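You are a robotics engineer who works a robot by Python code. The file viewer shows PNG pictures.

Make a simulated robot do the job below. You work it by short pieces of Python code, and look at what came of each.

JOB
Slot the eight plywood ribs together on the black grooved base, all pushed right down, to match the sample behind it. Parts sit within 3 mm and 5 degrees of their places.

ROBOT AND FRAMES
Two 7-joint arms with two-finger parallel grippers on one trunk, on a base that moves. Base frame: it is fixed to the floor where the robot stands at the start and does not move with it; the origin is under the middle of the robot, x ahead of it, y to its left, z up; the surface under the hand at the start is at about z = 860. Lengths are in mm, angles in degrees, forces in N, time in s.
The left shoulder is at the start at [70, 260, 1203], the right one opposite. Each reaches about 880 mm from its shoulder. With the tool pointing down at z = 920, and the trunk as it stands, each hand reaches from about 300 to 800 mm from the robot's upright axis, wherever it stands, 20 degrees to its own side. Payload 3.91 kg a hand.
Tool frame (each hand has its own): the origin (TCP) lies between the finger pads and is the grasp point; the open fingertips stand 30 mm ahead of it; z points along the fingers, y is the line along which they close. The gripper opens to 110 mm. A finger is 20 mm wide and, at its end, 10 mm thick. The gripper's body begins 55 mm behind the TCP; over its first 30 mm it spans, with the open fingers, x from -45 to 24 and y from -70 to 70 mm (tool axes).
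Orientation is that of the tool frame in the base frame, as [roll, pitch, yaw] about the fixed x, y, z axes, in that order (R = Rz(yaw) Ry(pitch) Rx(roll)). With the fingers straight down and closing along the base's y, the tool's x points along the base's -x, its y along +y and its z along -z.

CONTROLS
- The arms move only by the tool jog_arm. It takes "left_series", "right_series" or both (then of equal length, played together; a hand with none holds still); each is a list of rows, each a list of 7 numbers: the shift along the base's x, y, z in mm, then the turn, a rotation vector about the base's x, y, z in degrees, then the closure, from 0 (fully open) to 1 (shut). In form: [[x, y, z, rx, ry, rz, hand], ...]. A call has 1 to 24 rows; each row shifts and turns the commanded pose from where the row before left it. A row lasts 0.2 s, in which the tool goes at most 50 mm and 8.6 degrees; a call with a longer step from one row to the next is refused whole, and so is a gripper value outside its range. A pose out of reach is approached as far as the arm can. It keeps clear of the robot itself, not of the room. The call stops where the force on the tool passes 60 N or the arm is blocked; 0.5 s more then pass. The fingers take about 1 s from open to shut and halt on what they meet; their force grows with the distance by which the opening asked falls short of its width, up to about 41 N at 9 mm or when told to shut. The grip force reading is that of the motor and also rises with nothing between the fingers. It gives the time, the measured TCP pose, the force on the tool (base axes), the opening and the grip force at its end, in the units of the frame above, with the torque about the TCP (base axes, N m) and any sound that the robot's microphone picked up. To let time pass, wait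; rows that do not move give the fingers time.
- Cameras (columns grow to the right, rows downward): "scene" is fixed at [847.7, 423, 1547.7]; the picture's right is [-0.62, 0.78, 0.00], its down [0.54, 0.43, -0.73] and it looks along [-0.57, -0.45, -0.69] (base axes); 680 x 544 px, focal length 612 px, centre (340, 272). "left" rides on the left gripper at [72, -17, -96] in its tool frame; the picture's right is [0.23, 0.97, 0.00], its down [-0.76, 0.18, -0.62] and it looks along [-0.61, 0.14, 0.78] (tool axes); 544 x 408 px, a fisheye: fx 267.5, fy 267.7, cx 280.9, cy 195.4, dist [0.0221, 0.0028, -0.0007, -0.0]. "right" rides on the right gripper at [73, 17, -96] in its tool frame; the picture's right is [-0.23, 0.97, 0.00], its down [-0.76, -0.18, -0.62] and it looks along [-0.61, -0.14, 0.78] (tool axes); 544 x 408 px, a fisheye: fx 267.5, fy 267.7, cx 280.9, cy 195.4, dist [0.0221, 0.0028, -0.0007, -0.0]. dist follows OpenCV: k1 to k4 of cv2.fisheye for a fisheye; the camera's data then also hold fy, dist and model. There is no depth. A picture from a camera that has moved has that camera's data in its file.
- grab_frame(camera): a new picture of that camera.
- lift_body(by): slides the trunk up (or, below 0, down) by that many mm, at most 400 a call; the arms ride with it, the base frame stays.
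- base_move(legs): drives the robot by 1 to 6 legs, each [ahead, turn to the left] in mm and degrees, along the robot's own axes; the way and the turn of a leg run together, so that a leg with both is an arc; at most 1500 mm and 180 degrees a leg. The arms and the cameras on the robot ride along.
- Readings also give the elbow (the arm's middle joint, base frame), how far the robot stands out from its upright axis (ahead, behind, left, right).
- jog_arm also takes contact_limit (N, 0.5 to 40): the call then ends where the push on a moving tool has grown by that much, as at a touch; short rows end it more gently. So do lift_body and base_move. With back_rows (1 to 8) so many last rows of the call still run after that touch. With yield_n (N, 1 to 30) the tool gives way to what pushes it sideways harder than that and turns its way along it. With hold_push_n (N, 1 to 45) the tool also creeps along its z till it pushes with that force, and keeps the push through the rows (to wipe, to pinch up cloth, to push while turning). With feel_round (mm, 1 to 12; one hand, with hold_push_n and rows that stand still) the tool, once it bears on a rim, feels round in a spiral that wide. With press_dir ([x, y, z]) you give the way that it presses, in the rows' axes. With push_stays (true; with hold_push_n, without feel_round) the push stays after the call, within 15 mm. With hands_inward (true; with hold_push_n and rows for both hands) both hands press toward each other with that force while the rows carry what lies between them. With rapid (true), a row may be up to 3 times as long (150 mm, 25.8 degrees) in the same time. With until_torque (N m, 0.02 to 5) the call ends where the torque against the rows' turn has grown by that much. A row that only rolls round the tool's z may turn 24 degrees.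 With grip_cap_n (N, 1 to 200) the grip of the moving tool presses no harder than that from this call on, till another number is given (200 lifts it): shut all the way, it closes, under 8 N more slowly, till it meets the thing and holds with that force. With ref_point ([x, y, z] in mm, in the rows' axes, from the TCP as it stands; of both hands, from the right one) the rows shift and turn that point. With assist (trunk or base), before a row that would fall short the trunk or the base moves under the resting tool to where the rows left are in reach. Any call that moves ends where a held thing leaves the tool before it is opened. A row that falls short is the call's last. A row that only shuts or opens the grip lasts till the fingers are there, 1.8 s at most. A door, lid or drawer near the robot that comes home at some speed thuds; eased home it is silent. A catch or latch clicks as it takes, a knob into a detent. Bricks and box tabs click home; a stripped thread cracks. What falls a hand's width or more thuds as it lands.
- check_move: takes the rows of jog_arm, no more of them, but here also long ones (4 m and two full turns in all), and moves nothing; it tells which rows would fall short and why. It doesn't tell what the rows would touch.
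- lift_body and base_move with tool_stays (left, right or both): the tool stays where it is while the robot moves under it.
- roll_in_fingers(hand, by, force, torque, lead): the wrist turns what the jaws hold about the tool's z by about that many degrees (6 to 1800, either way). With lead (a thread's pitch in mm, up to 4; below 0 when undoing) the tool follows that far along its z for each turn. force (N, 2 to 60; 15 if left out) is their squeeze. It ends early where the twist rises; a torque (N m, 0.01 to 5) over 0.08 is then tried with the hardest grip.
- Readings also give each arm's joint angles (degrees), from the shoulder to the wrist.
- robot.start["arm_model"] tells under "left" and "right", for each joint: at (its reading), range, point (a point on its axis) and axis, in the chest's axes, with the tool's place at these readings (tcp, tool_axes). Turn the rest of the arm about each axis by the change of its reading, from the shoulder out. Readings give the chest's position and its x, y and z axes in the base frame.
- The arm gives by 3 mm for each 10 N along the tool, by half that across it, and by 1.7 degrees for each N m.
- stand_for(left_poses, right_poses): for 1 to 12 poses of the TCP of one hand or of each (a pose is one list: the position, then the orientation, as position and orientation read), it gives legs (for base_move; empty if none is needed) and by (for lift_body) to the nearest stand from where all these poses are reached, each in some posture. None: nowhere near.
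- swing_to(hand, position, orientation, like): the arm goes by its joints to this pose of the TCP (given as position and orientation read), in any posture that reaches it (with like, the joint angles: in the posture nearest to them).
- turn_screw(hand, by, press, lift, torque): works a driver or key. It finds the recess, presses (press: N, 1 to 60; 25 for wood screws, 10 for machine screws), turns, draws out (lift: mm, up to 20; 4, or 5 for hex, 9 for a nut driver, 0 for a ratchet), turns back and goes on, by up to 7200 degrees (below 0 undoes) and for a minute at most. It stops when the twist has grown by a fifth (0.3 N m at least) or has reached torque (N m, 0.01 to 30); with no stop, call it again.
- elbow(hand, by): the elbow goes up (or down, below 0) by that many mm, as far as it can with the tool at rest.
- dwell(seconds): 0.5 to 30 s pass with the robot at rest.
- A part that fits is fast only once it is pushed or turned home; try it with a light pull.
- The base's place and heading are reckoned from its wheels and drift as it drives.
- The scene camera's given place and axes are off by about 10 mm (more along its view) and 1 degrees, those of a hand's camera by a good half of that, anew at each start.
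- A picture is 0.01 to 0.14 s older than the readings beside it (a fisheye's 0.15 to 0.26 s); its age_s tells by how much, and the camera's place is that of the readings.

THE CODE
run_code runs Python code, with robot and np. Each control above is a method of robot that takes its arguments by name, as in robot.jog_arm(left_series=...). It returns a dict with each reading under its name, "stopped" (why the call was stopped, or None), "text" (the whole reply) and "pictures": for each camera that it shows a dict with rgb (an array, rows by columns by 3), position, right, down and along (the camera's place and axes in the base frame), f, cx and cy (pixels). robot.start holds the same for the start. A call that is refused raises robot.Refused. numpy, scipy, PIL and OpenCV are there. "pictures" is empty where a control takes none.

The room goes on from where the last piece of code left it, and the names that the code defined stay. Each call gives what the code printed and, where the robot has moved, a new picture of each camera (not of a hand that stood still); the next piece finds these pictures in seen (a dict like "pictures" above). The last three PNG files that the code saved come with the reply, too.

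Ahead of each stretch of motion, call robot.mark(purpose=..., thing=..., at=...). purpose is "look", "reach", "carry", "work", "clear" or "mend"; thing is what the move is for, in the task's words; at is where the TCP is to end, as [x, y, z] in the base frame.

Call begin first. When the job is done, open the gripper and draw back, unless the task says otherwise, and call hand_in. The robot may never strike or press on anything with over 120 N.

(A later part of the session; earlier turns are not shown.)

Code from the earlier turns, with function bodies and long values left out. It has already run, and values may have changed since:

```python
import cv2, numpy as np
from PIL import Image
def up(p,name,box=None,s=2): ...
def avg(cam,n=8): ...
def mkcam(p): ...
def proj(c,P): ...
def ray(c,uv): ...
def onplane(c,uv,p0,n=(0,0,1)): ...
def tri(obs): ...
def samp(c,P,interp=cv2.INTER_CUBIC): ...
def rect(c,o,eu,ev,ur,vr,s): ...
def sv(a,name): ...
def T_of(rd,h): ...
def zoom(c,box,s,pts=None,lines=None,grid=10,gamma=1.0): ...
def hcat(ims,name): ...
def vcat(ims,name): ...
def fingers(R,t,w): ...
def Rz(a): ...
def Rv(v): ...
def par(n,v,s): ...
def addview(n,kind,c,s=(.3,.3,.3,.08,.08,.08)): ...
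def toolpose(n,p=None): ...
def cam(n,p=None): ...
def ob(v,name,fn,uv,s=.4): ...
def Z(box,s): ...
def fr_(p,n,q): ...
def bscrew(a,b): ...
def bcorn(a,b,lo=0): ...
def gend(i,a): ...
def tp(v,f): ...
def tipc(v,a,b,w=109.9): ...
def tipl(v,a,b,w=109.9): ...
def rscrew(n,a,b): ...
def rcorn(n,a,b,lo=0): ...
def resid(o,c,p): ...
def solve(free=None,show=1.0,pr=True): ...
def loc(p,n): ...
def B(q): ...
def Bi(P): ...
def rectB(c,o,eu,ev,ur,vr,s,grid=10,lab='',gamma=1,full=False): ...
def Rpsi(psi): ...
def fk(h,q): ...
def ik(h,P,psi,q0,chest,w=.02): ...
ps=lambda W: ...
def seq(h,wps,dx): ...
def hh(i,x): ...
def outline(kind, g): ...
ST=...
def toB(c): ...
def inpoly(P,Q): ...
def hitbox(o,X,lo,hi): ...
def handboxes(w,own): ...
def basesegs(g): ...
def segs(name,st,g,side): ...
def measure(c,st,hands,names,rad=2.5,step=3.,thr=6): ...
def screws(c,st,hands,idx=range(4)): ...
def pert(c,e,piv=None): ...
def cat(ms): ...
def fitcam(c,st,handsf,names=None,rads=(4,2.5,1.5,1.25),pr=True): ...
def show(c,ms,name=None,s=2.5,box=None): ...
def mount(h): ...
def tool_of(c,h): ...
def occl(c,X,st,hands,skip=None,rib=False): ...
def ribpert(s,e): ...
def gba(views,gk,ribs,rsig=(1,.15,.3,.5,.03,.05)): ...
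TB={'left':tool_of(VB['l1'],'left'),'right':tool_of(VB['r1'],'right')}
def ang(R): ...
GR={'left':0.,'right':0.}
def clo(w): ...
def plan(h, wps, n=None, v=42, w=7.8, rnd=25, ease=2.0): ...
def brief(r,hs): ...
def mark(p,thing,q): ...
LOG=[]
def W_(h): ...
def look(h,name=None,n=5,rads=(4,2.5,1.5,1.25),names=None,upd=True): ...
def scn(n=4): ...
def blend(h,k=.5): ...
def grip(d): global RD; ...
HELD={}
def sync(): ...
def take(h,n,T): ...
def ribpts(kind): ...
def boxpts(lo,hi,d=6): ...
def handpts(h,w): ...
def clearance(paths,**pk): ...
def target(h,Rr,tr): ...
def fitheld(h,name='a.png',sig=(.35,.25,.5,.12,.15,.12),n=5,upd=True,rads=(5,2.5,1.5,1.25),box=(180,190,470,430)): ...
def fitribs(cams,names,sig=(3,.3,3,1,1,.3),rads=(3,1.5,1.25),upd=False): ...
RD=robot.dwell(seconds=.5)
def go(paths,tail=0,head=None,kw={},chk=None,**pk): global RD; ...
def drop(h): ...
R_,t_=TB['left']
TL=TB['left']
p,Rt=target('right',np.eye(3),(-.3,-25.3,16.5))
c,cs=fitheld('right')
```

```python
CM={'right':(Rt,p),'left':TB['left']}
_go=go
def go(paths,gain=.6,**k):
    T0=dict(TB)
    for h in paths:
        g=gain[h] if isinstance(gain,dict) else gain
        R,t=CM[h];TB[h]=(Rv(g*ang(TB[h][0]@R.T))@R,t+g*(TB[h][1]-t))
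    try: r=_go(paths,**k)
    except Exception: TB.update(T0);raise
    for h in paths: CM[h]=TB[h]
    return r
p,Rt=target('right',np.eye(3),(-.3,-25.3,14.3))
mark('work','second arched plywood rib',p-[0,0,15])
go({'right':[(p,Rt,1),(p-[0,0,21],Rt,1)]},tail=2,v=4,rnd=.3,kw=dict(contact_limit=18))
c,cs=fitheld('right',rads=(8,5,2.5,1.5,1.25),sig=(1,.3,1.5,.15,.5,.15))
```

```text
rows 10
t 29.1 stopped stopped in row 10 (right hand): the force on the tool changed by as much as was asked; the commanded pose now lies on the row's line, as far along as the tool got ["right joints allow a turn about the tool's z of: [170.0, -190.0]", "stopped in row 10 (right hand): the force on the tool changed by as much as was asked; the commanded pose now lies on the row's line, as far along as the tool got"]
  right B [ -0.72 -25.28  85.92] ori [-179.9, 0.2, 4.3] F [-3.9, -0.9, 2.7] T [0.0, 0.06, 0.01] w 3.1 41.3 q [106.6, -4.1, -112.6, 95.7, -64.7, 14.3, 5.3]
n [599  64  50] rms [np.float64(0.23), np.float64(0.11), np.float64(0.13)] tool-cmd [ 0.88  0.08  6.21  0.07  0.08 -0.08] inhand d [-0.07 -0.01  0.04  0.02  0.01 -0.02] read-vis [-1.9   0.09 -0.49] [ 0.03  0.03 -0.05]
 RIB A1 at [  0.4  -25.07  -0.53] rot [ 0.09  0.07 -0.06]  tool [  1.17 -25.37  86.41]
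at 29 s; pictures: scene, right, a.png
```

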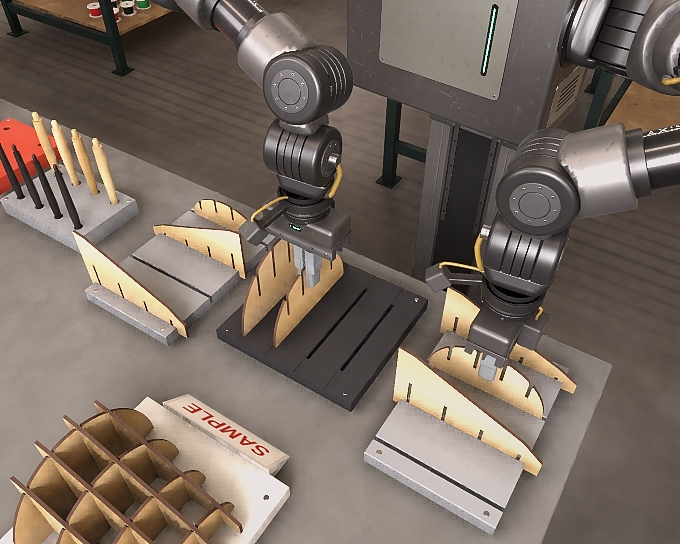

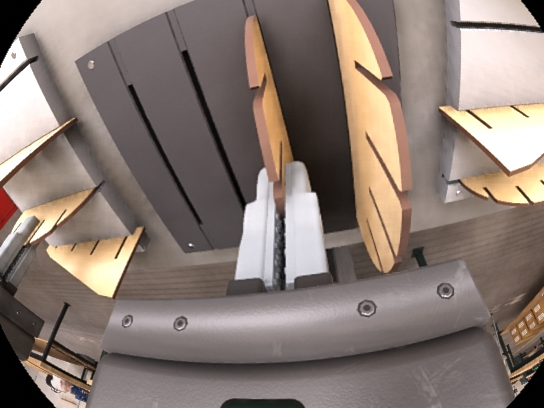

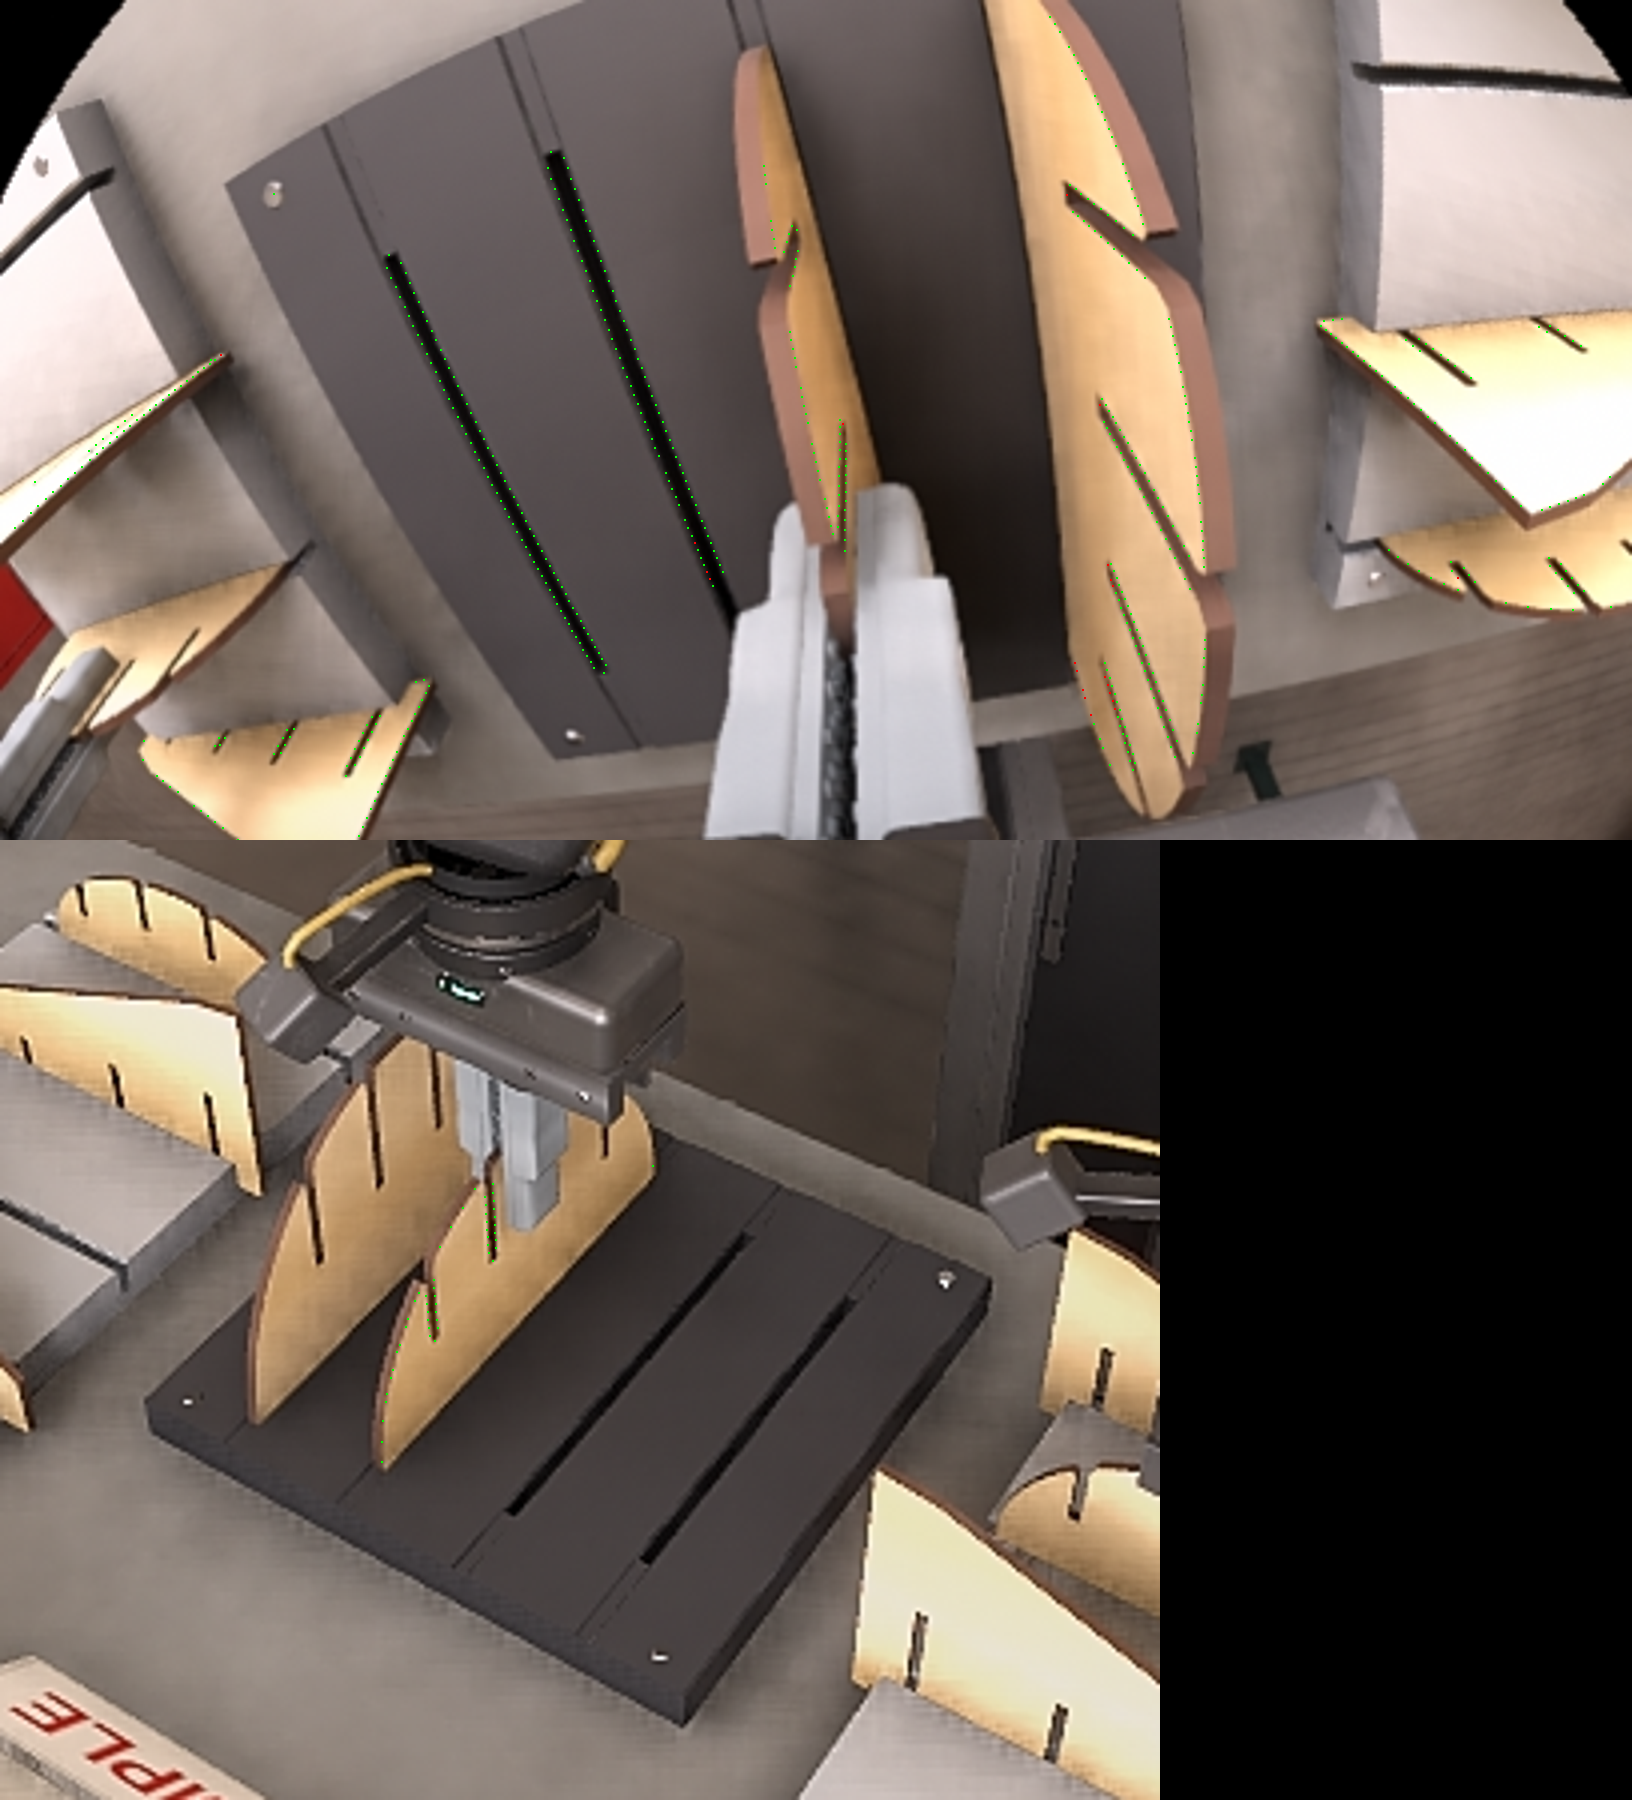

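```python
drop('right');CM['right']=(CM['right'][0],np.array([*CM['right'][1][:2],TB['right'][1][2]-1]))
mark('clear','second arched plywood rib',(-75,-250,96))
go({'right':[((1,-25.3,178),Rpsi(-180),clo(24)),((-70,-225,140),Rpsi(-90),clo(24)),((-75,-250,96),Rpsi(-90),clo(24))],'left':[(CM['left'][1]+[0,0,20],CM['left'][0],1)]},gain=0,head={'right':clo(24)},tail=2,chk=(9,0))
c,cs=fitheld('left',sig=(1,.3,3,.15,1,.15),box=(380,260,600,480));print(HELD['left'][2],ang(HELD['left'][1]@np.round(HELD['left'][1]).T))
_=fitribs([cs],['A0','A1'],sig=(.3,.2,.3,1,.2,.05),upd=True)
_=look('right')
```

```text
clear L/R/hh
 [[40 40 41 42 43 44 46 47 50 52 52 52 52 53 53 53 53]
 [11 11 26 35 31 28 26 26 32 46 45 46 48 53 50 26 19]
 [94 94 96 99 99 99 99 99 99 99 99 99 99 99 99 99 99]]
rows 20
t 34.1 stopped None ["left joints allow a turn about the tool's z of: [70.0, -270.0]", "right joints allow a turn about the tool's z of: [260.0, -80.0]"]
  right B [ -75.47 -249.84   97.22] ori [-179.8, -0.2, 94.7] F [0.2, 0.9, 0.2] T [-0.01, 0.0, 0.0] w 23.9 0.1 q [115.2, 29.3, -123.0, 130.0, -61.0, 4.8, -89.3]
  left B [ -5.39 250.21  85.72] ori [-179.5, 0.0, -85.5] F [-0.1, 0.2, -0.5] T [-0.02, -0.03, -0.02] w 2.8 41.2 q [113.9, 40.4, -125.0, 124.3, -64.4, 4.1, -95.9]
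n [220  81 101] rms [np.float64(0.11), np.float64(0.16), np.float64(0.13)] tool-cmd [ 0.97  0.29  0.18 -0.33 -0.39 -0.24] inhand d [ 0.63  0.14 -0.16  0.07 -0.35 -0.02] read-vis [-1.27  0.95 -1.34] [ 0.07 -0.04 -0.18]
 RIB A2 at [ -3.66 249.84  20.43] rot [ 0.02 -0.53  0.02]  tool [ -4.13 249.26  87.06]
[-0.67  0.07 66.63] [ 0.07 -0.09 -0.02]
A0 n [119] rms 0.17 at [ -0.63 -75.74  -0.64] rot [-0.44  0.35 -0.05]
A1 n [87] rms 0.15 at [  0.31 -25.06  -0.48] rot [-0.    0.04 -0.06]
fit n 204 rms 0.16 dt [ 1.93 -0.8   1.71] dr [ 0.08  0.03 -0.17]
right vis [ -73.36 -250.62   97.6 ] [ 0.08  0.03 -0.17] | read-vis [-2.11  0.78 -0.38] [0.12 0.17 0.2 ] | vis-cmd [ 1.64 -0.62  1.6 ] [ 0.08  0.03 -0.17]
at 34 s; pictures: scene, right, left, a.png
```

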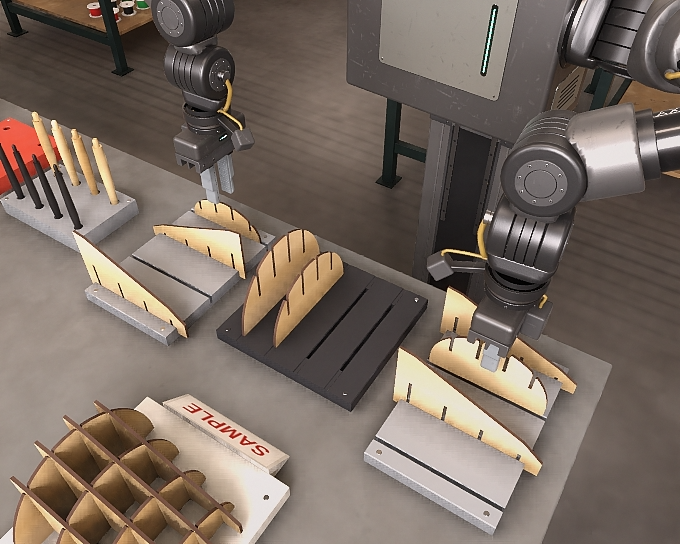

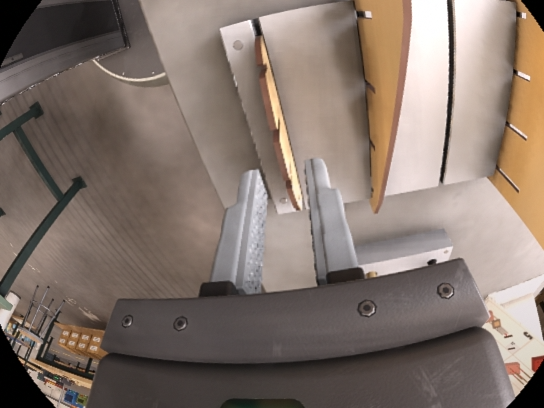

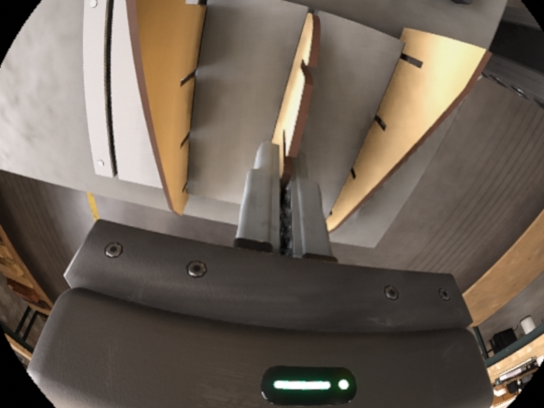

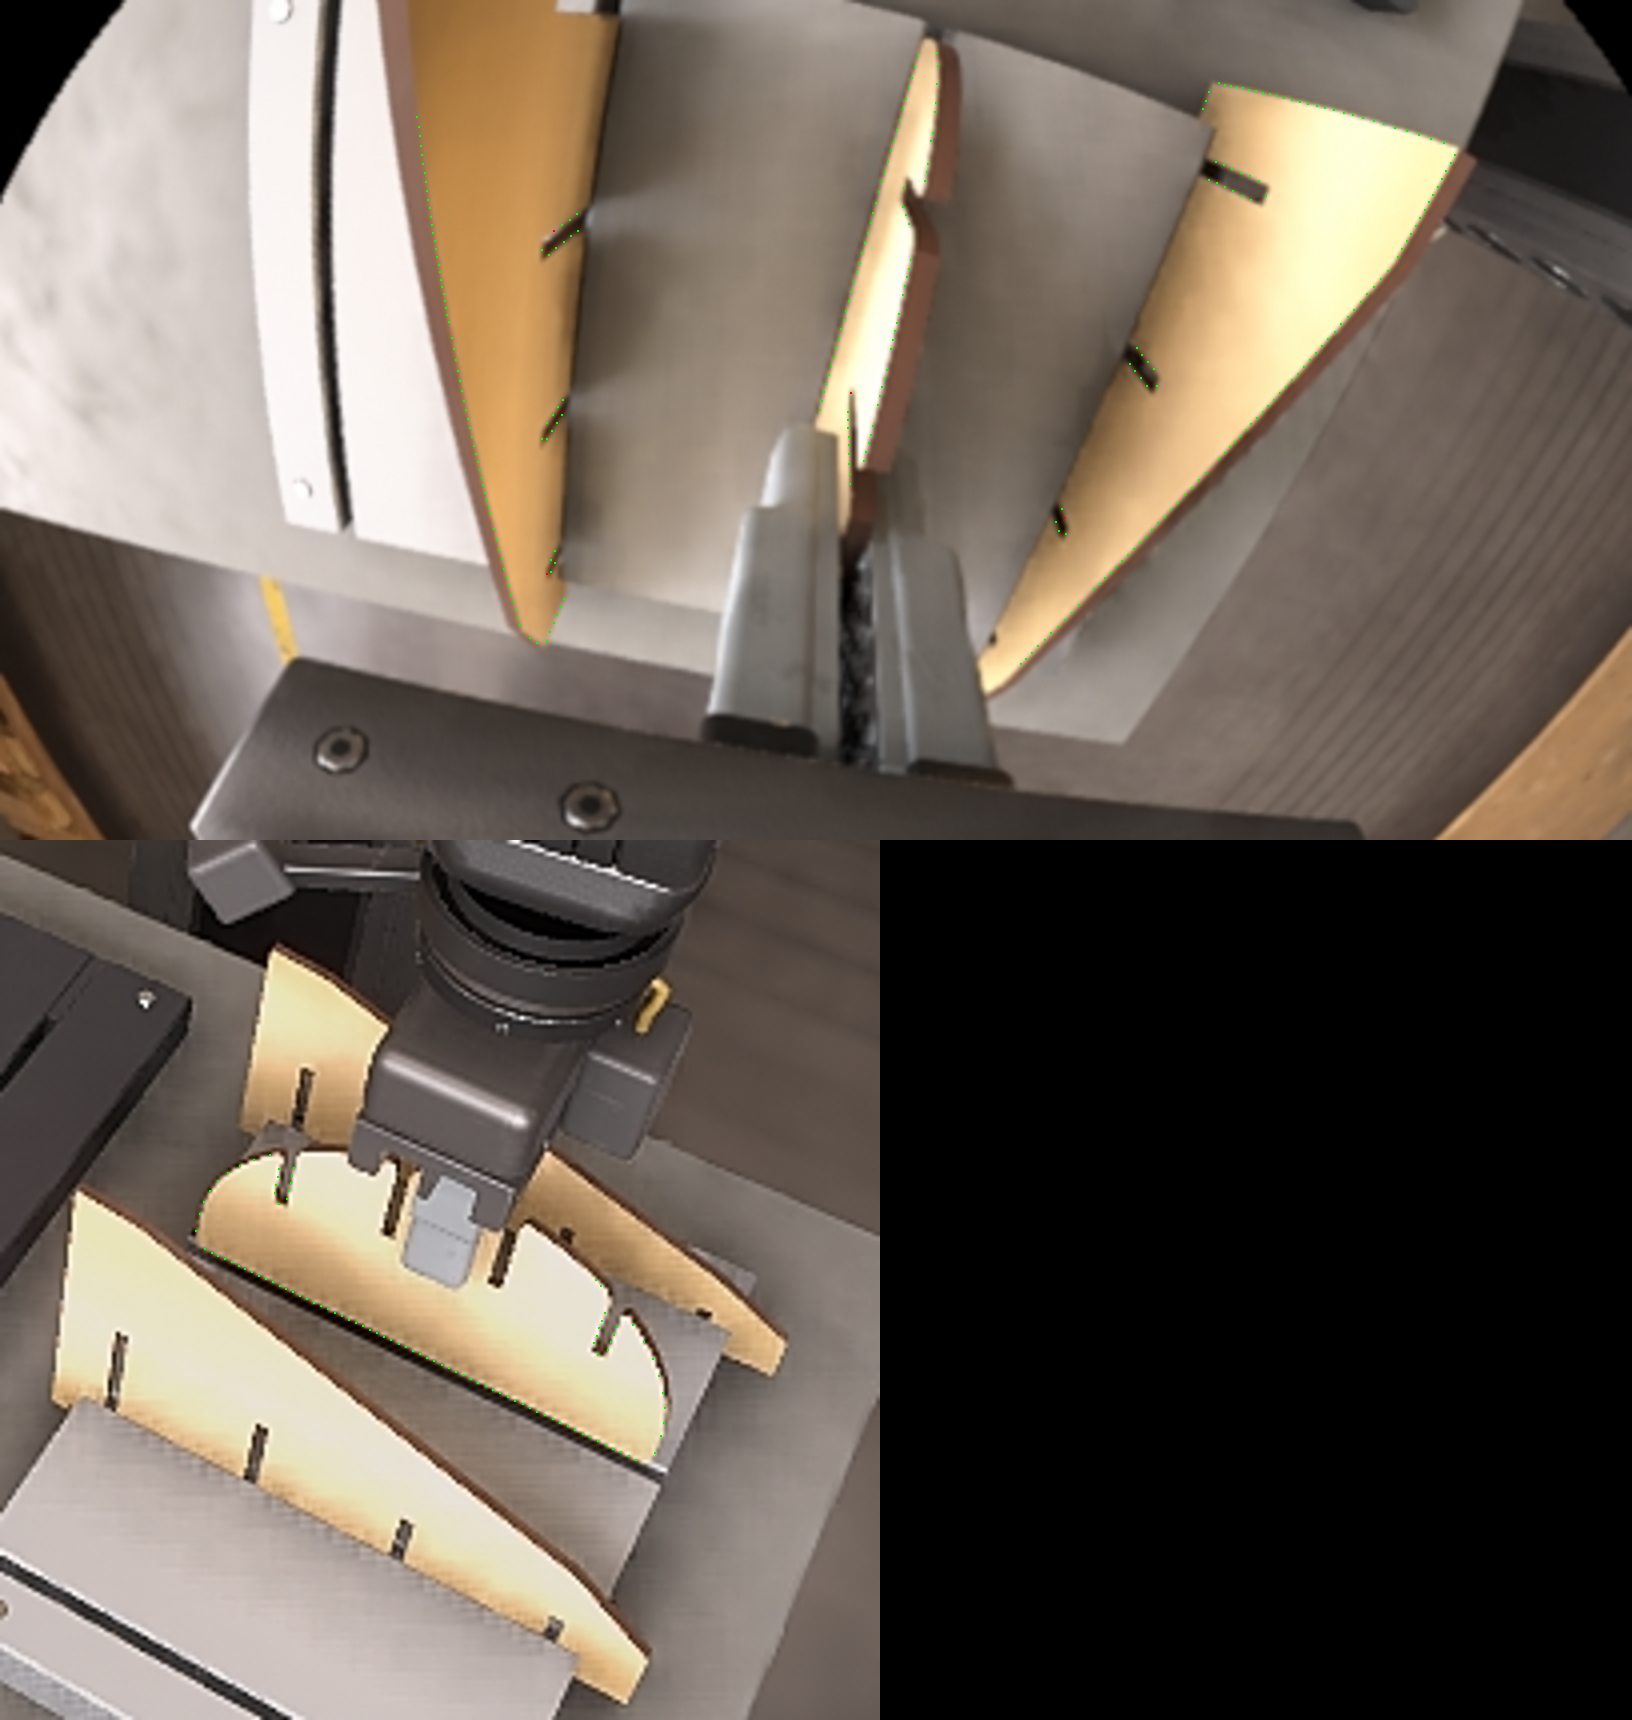

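```python
p,Rt=target('left',Rz(180),(0,25,19));blend('right')
mark('carry','third arched plywood rib',p)
go({'left':[(CM['left'][1]+[0,0,110],CM['left'][0],1),((p[0],p[1],190),Rt,1),(p,Rt,1)],'right':[((-75,-250.1,47),Rpsi(-90),clo(18))]},gain={'left':.5,'right':.8},tail=2,chk=(6,0),v=46,w=8.2,rnd=35)
c,cs=fitheld('left',sig=(.5,.3,1,.15,.3,.15));print(HELD['left'][2],ang(HELD['left'][1]@np.round(HELD['left'][1]).T))
_=look('right')
```

```text
clear L/R/hh
 [[54 59 69 63 55 51 51 52 44 35 32 43 67 68 53 39 32 32]
 [19 18 17 15 13 11 10 10  9  9  9  9  9  9  9  9  9  8]
 [99 99 99 99 99 99 99 99 99 99 99 99 99 99 99 87 86 86]]
rows 20
t 38.2 stopped None ["left joints allow a turn about the tool's z of: [190.0, -160.0]", "right joints allow a turn about the tool's z of: [260.0, -80.0]"]
  left B [ 0.43 24.49 84.82] ori [-179.9, -0.5, 4.4] F [0.0, -0.4, -0.6] T [-0.02, 0.02, 0.0] w 2.8 40.7 q [107.0, 7.4, -113.5, 107.6, -65.0, 9.5, 13.5]
  right B [ -75.07 -249.87   44.72] ori [-179.8, -0.1, 94.7] F [-0.9, 0.5, -0.8] T [0.02, -0.02, 0.04] w 18.1 0.0 q [107.6, 28.1, -125.1, 127.4, -59.6, -2.7, -91.1]
n [535  91  74] rms [np.float64(0.35), np.float64(0.16), np.float64(0.13)] tool-cmd [ 0.1  -1.71 -1.09  0.39 -0.24 -0.24] inhand d [ 0.3  -0.06  0.25  0.13  0.   -0.03] read-vis [-0.22  1.05  0.28] [-0.23 -0.16 -0.01]
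 RIB A2 at [ 0.69 23.96 17.66] rot [ 0.52 -0.24 -0.21]  tool [ 0.66 23.44 84.55]
[-0.36 -0.14 66.88] [ 0.19 -0.09 -0.05]
fit n 181 rms 0.2 dt [ 1.58 -0.06 -1.17] dr [ 0.07  0.11 -0.18]
right vis [ -73.87 -249.98   45.75] [ 0.07  0.11 -0.18] | read-vis [-1.2   0.11 -1.03] [0.03 0.09 0.21] | vis-cmd [ 1.13  0.12 -1.25] [ 0.07  0.11 -0.18]
at 38 s; pictures: scene, right, left, a.png
```

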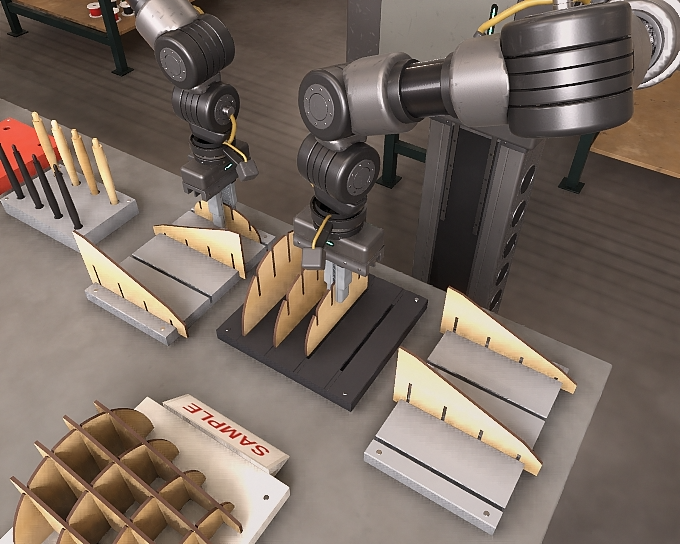

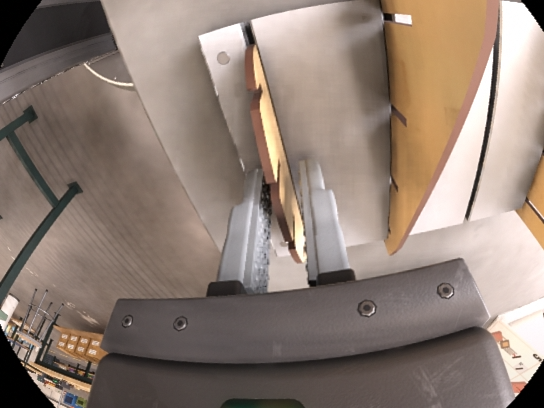

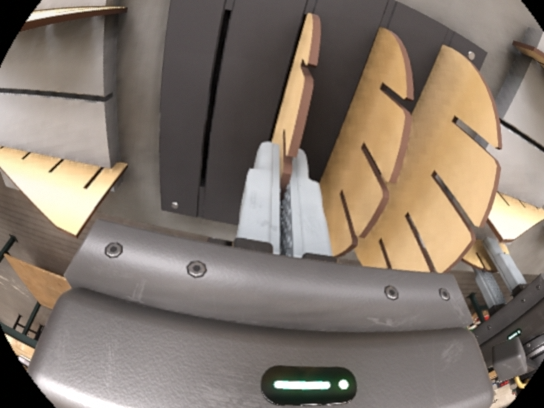

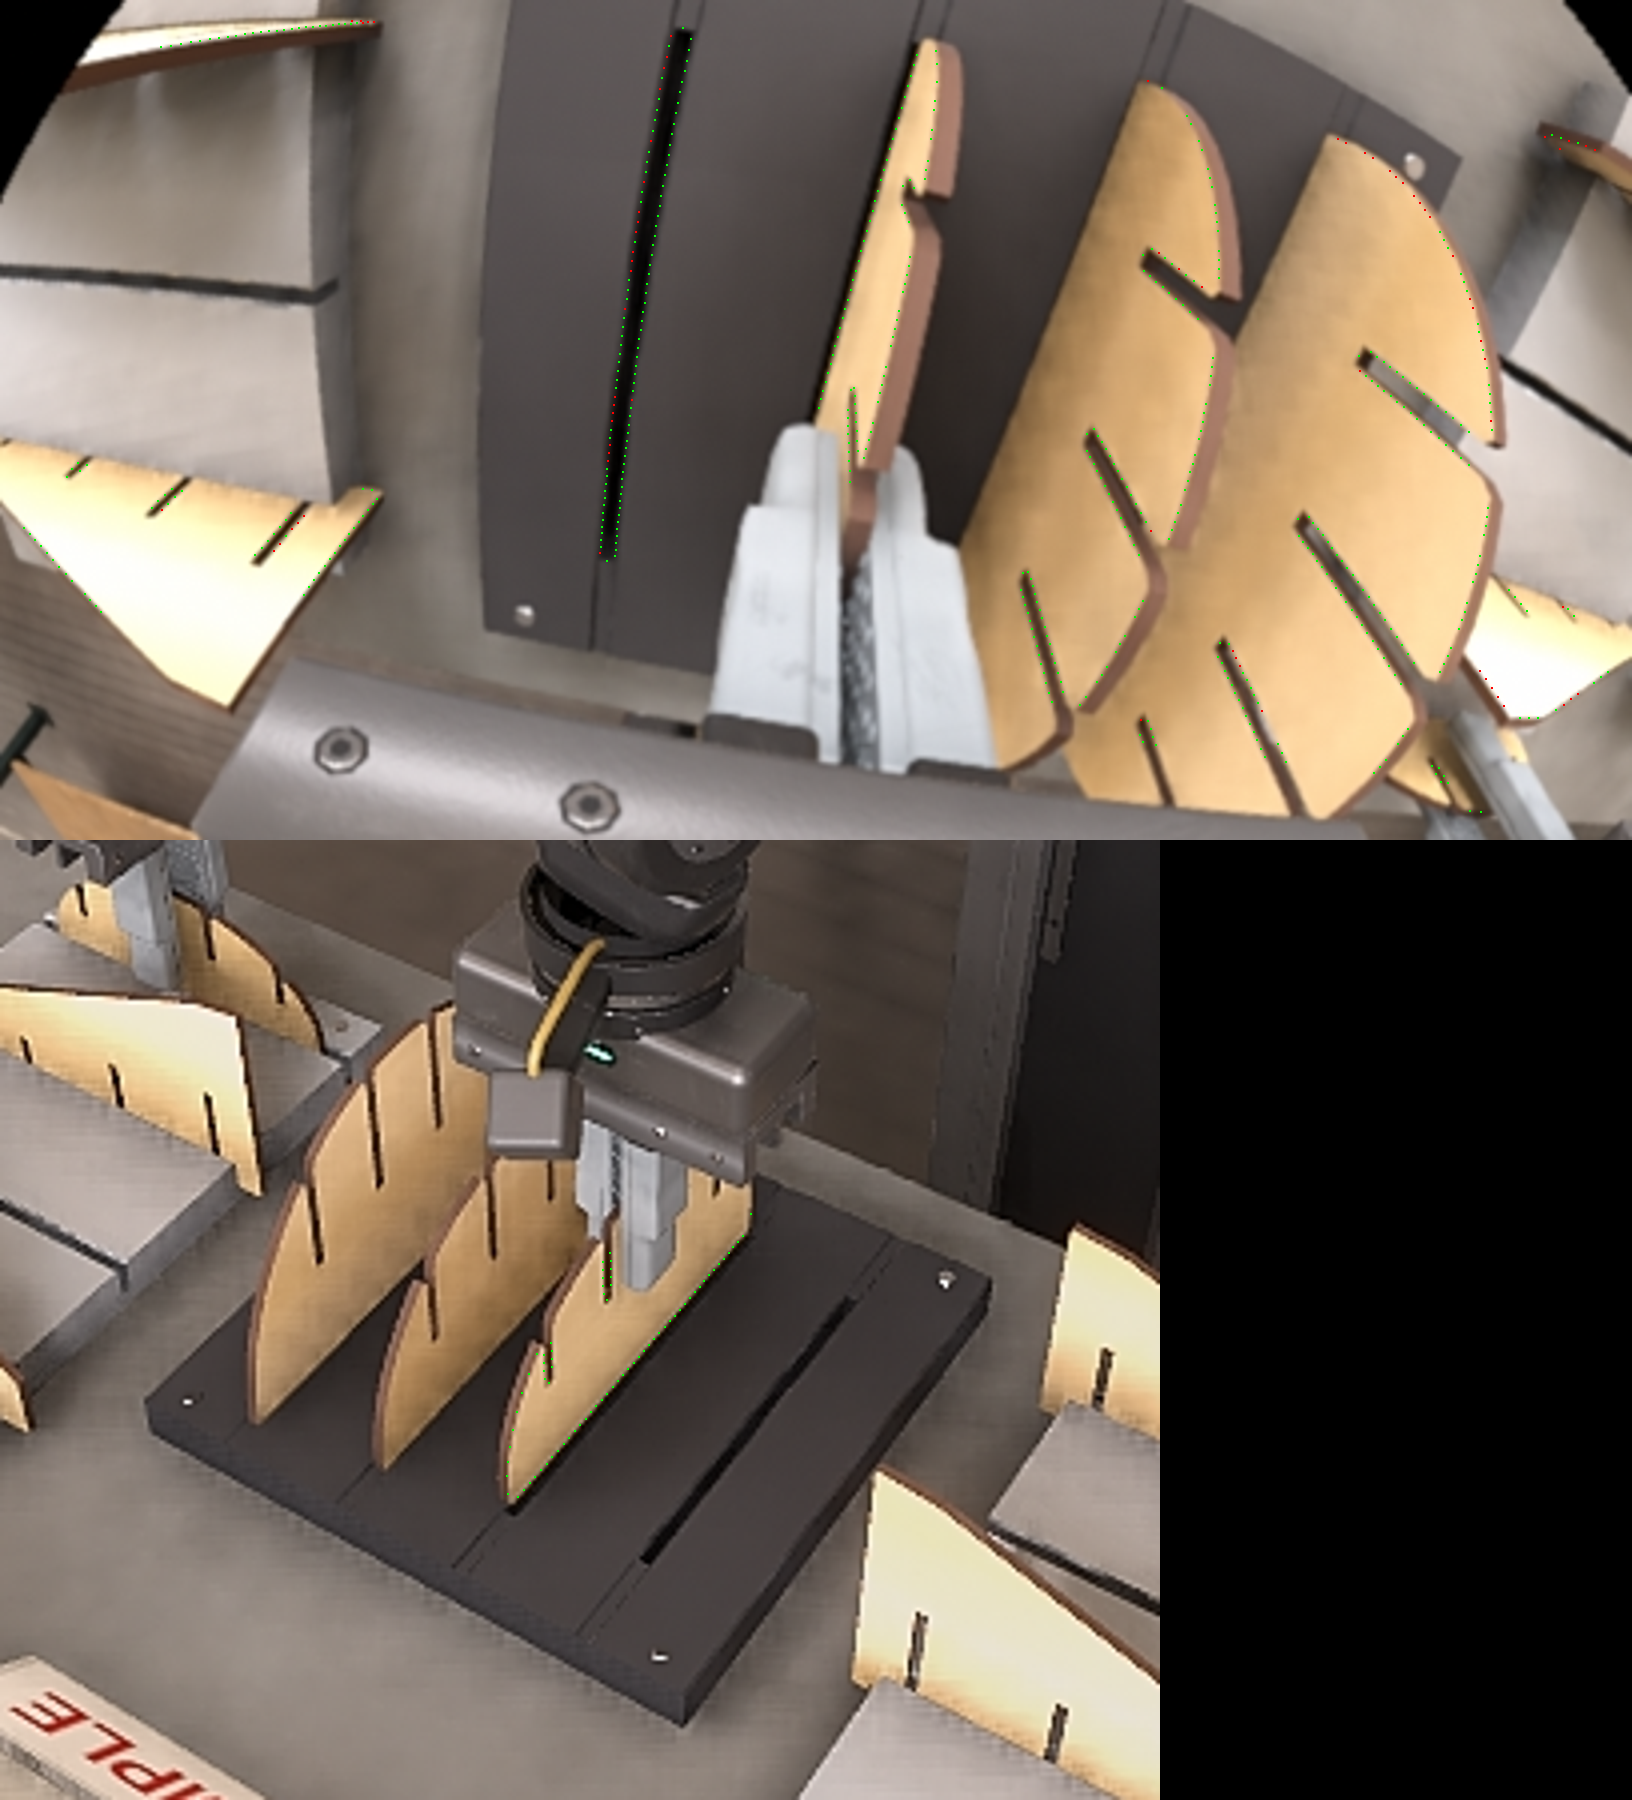

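```python
p,Rt=target('left',Rz(180),(0,25,14.8))
mark('work','third arched plywood rib',p-[0,0,15])
go({'left':[(p,Rt,1),(p-[0,0,22],Rt,1)],'right':[((-75,-250.1,46),Rpsi(-90),clo(14))]},gain={'left':.6,'right':.9},tail=2,v=4,rnd=.3,kw=dict(contact_limit=18))
TB['left']=(TB['left'][0],TB['left'][1]+[0,0,6.7])
c,cs=fitheld('left',rads=(8,5,2.5,1.5,1.25),sig=(1,.3,1.5,.15,.5,.15));_=look('right')
```

```text
rows 11
t 41.2 stopped None ["left joints allow a turn about the tool's z of: [190.0, -160.0]", "right joints allow a turn about the tool's z of: [260.0, -80.0]"]
  left B [-0.71 26.39 66.62] ori [179.8, 0.1, 4.4] F [-2.2, 0.4, 15.4] T [0.0, 0.12, -0.02] w 2.8 42.1 q [104.7, 7.6, -114.5, 106.7, -64.2, 7.8, 12.3]
  right B [ -78.28 -248.61   45.32] ori [179.9, 0.4, 94.6] F [-0.3, 0.4, 0.7] T [-0.02, -0.05, -0.05] w 14.8 0.1 q [107.7, 27.9, -125.1, 127.6, -59.9, -3.0, -90.6]
n [506  54  23] rms [np.float64(0.33), np.float64(0.13), np.float64(0.15)] tool-cmd [ 0.22  0.29 -0.17  0.19  0.18 -0.3 ] inhand d [-0.07  0.04  0.31 -0.03  0.05  0.03] read-vis [-1.18  1.02  0.41] [-0.19  0.02  0.08]
 RIB A2 at [-0.01 25.44 -0.98] rot [ 0.16  0.13 -0.33]  tool [ 0.47 25.37 66.21]
fit n 162 rms 0.19 dt [-0.9   0.4   0.22] dr [-0.37 -0.14 -0.19]
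right vis [ -75.96 -250.24   46.72] [-0.37 -0.14 -0.19] | read-vis [-2.31  1.63 -1.4 ] [-0.03  0.04  0.12] | vis-cmd [-0.96 -0.14  0.72] [-0.37 -0.14 -0.19]
at 41 s; pictures: scene, right, left, a.png
```

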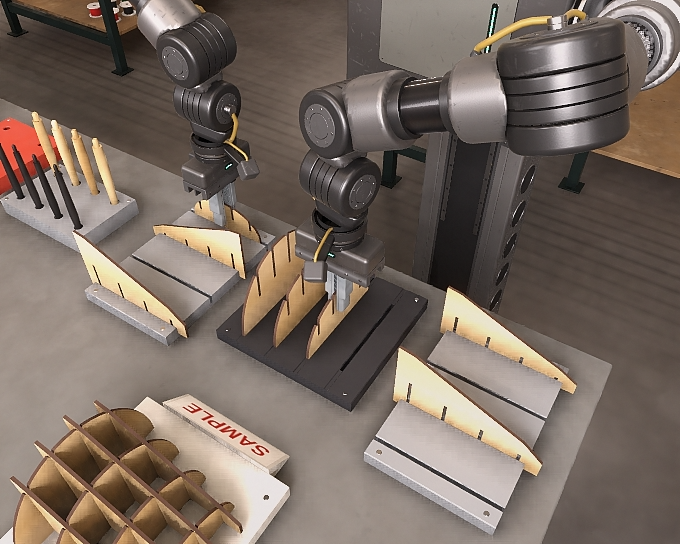

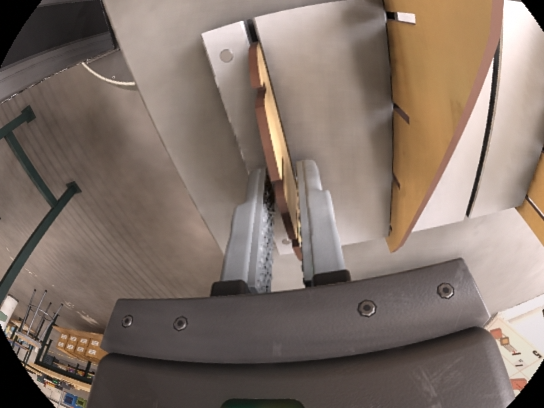

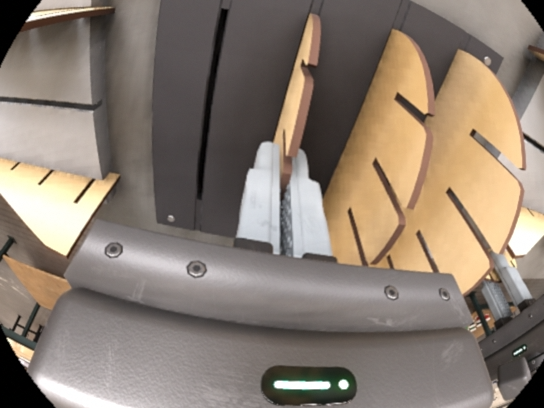

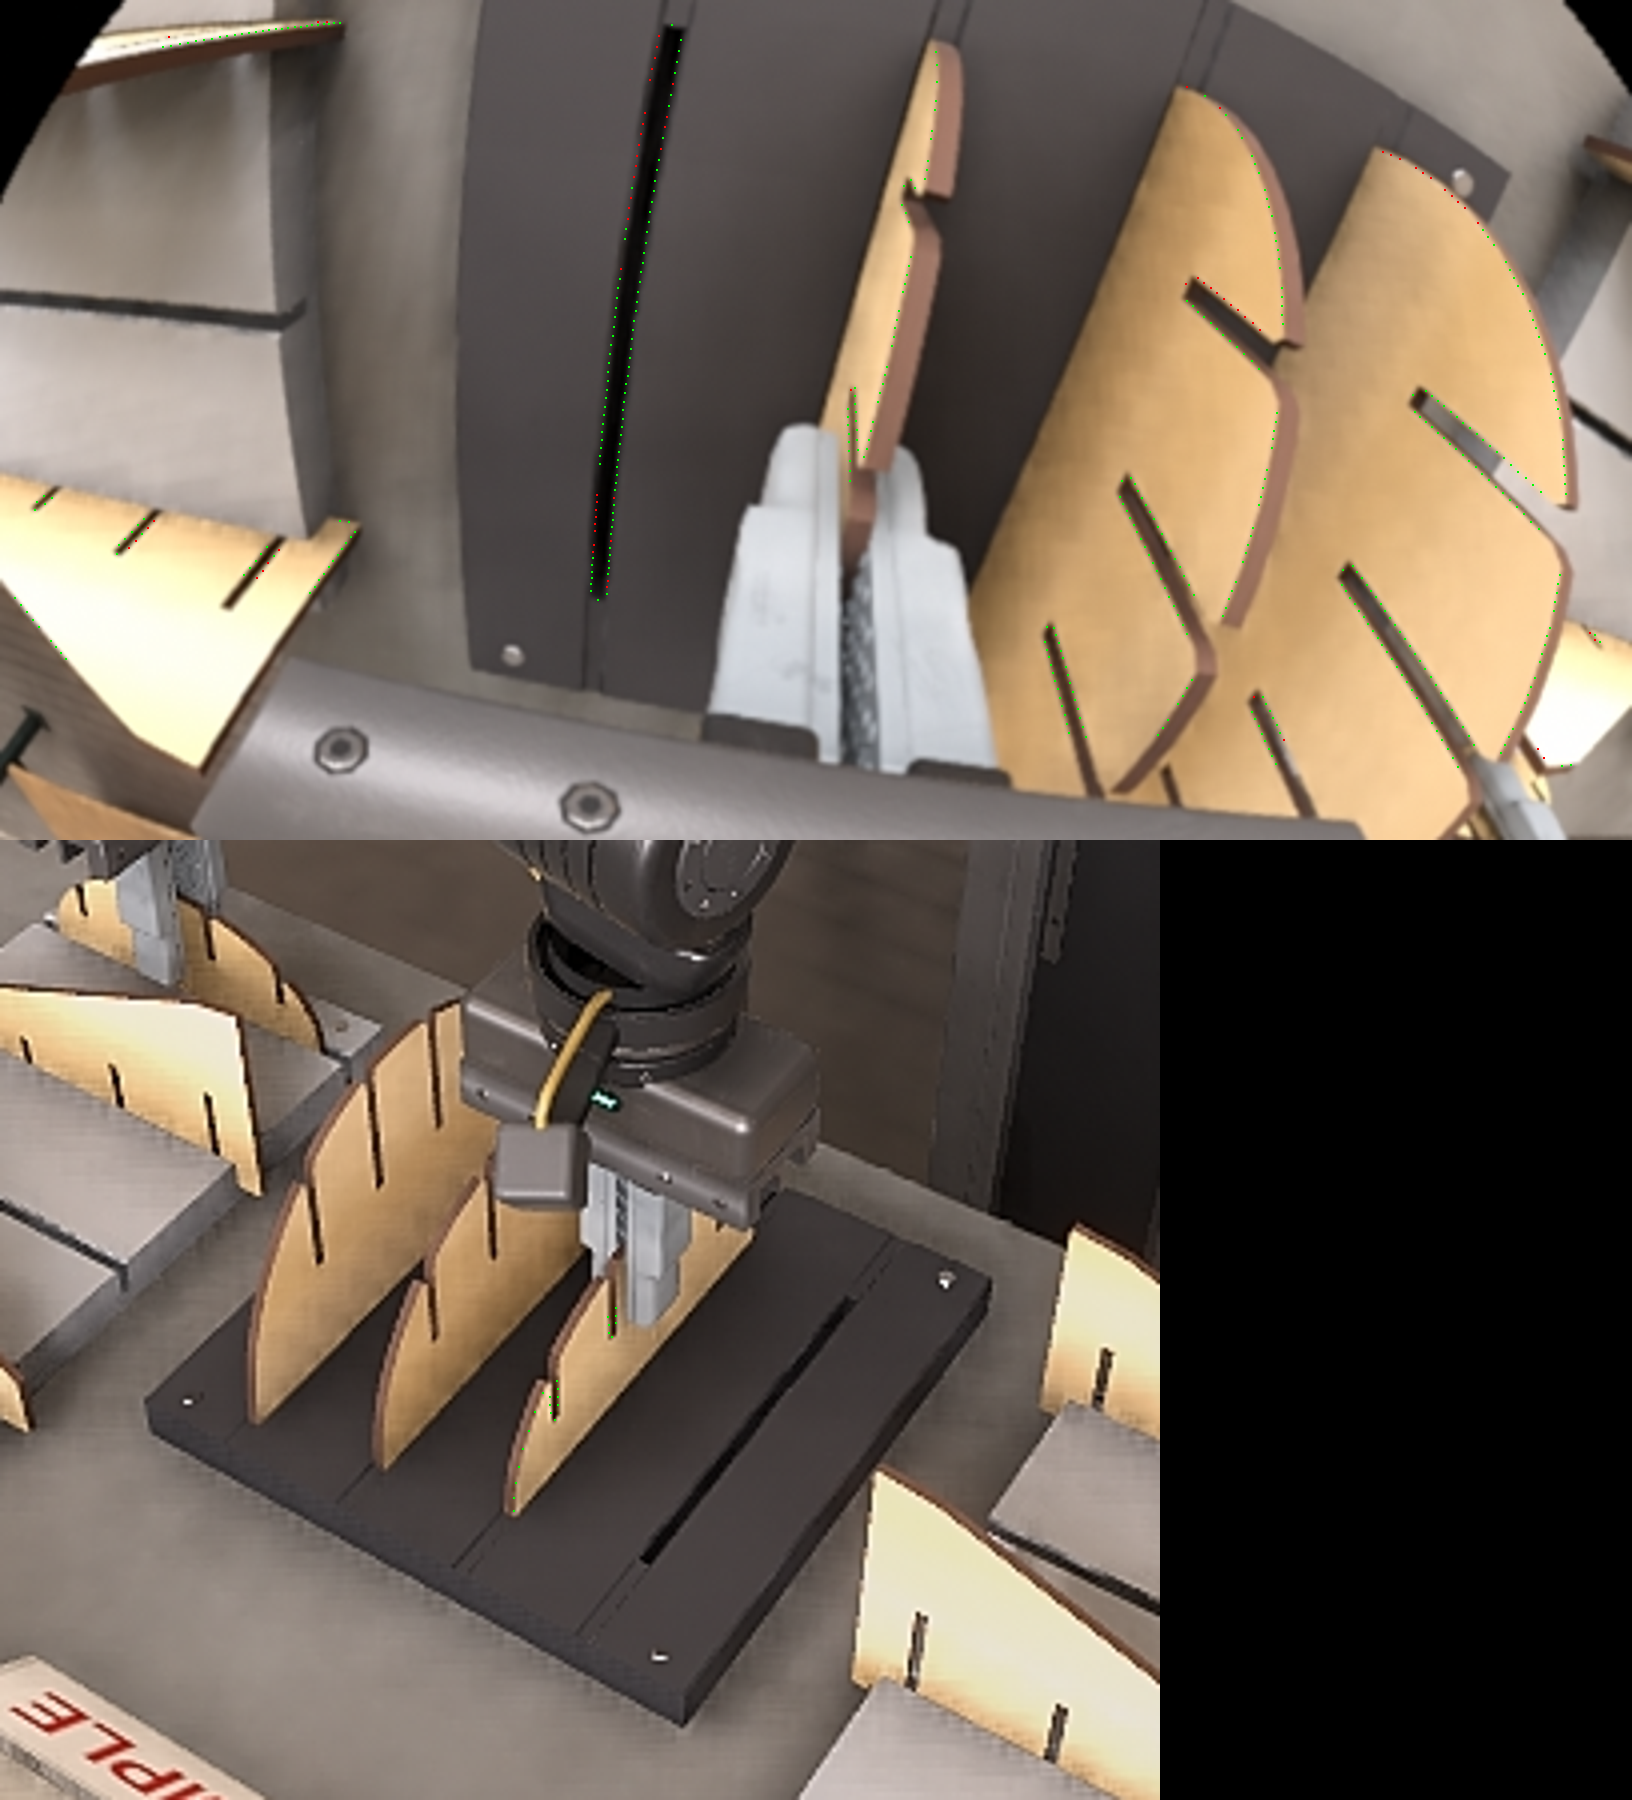

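```python
cA=LOG[-2]['c'];cB=LOG[-4]['c']
drop('left');take('right','A3',TB['right'])
mark('clear','third arched plywood rib',(-75,246,100))
go({'left':[((0.3,25.2,158),Rpsi(180),clo(22)),((-70,215,135),Rpsi(90),clo(24)),((-75,246,100),Rpsi(90),clo(24))],'right':[(CM['right'][1]+[.4,0,1],CM['right'][0],1),(CM['right'][1]+[.4,0,21],CM['right'][0],1)]},gain=0,head={'left':clo(22),'right':1},tail=2,chk=(8,0))
c,cs=fitheld('right',sig=(1,.3,3,.15,1,.15),box=(130,160,400,380));print(HELD['right'][2],ang(HELD['right'][1]@np.round(HELD['right'][1]).T))
_=fitribs([cs],['A0','A1','A2'],sig=(.3,.2,.3,1,.2,.1),upd=True)
_=look('left')
vcat([rectB2 for rectB2 in [Image.fromarray(np.clip(rect(cB,(0,ST[n]['t'][1]+2+dy,0),(1,0,0),(0,0,-1),(-30,75),(-zt,-zt+45),14),0,255).astype(np.uint8)) for n,zt,dy in(('A0',120,.7),('A1',100,0))]],'b.png')
```

```text
held A3 [ 0.33  0.   46.75] [ 0.13  0.37 -0.19]
clear L/R/hh
 [[10 10 24 45 54 55 60 69 56 42 32 30 29 30 32 22 20]
 [37 37 38 39 40 41 43 45 47 49 51 52 52 52 52 52 52]
 [87 86 87 99 99 99 99 99 99 99 99 99 99 99 99 99 99]]
rows 20
t 47.4 stopped None ["left joints allow a turn about the tool's z of: [90.0, -250.0]", "right joints allow a turn about the tool's z of: [260.0, -80.0]"]
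  left B [-75.32 247.8  101.42] ori [179.9, 0.3, -85.4] F [0.7, -0.3, -0.4] T [0.01, -0.01, 0.01] w 25.0 0.0 q [115.2, 42.5, -120.5, 140.0, -68.1, 2.3, -82.2]
  right B [ -76.23 -248.07   65.32] ori [180.0, 0.4, 94.6] F [-0.6, -0.3, -0.4] T [-0.02, -0.02, -0.04] w 3.1 40.9 q [110.5, 28.3, -123.8, 129.1, -60.9, -0.2, -89.4]
n [156  71  55] rms [np.float64(0.17), np.float64(0.15), np.float64(0.22)] tool-cmd [ 1.07  0.47 -0.26 -0.43 -0.11 -0.22] inhand d [ 0.51 -0.08 -0.76 -0.02  0.61 -0.06] read-vis [-2.7   1.56 -1.42] [0.03 0.11 0.15]
 RIB A3 at [ -73.5  -248.64   20.74] rot [ 0.55 -0.13 -0.16]  tool [ -73.53 -249.63   66.74]
[ 1.33 -0.06 45.99] [-0.02  0.98 -0.06]
A0 n [119] rms 0.17 at [ -0.62 -75.73  -0.66] rot [-0.43  0.32 -0.06]
A1 n [87] rms 0.13 at [  0.27 -25.05  -0.45] rot [ 0.03  0.02 -0.05]
A2 n [61] rms 0.12 at [-0.02 25.41 -0.95] rot [ 0.32  0.12 -0.31]
fit n 146 rms 0.11 dt [0.87 0.86 1.82] dr [0.12 0.09 0.04]
left vis [-74.34 247.05 102.01] [0.12 0.09 0.04] | read-vis [-0.99  0.75 -0.59] [ 0.18  0.01 -0.11] | vis-cmd [0.66 1.05 2.01] [0.12 0.09 0.04]
at 47 s; pictures: scene, right, left, a.png, b.png
```

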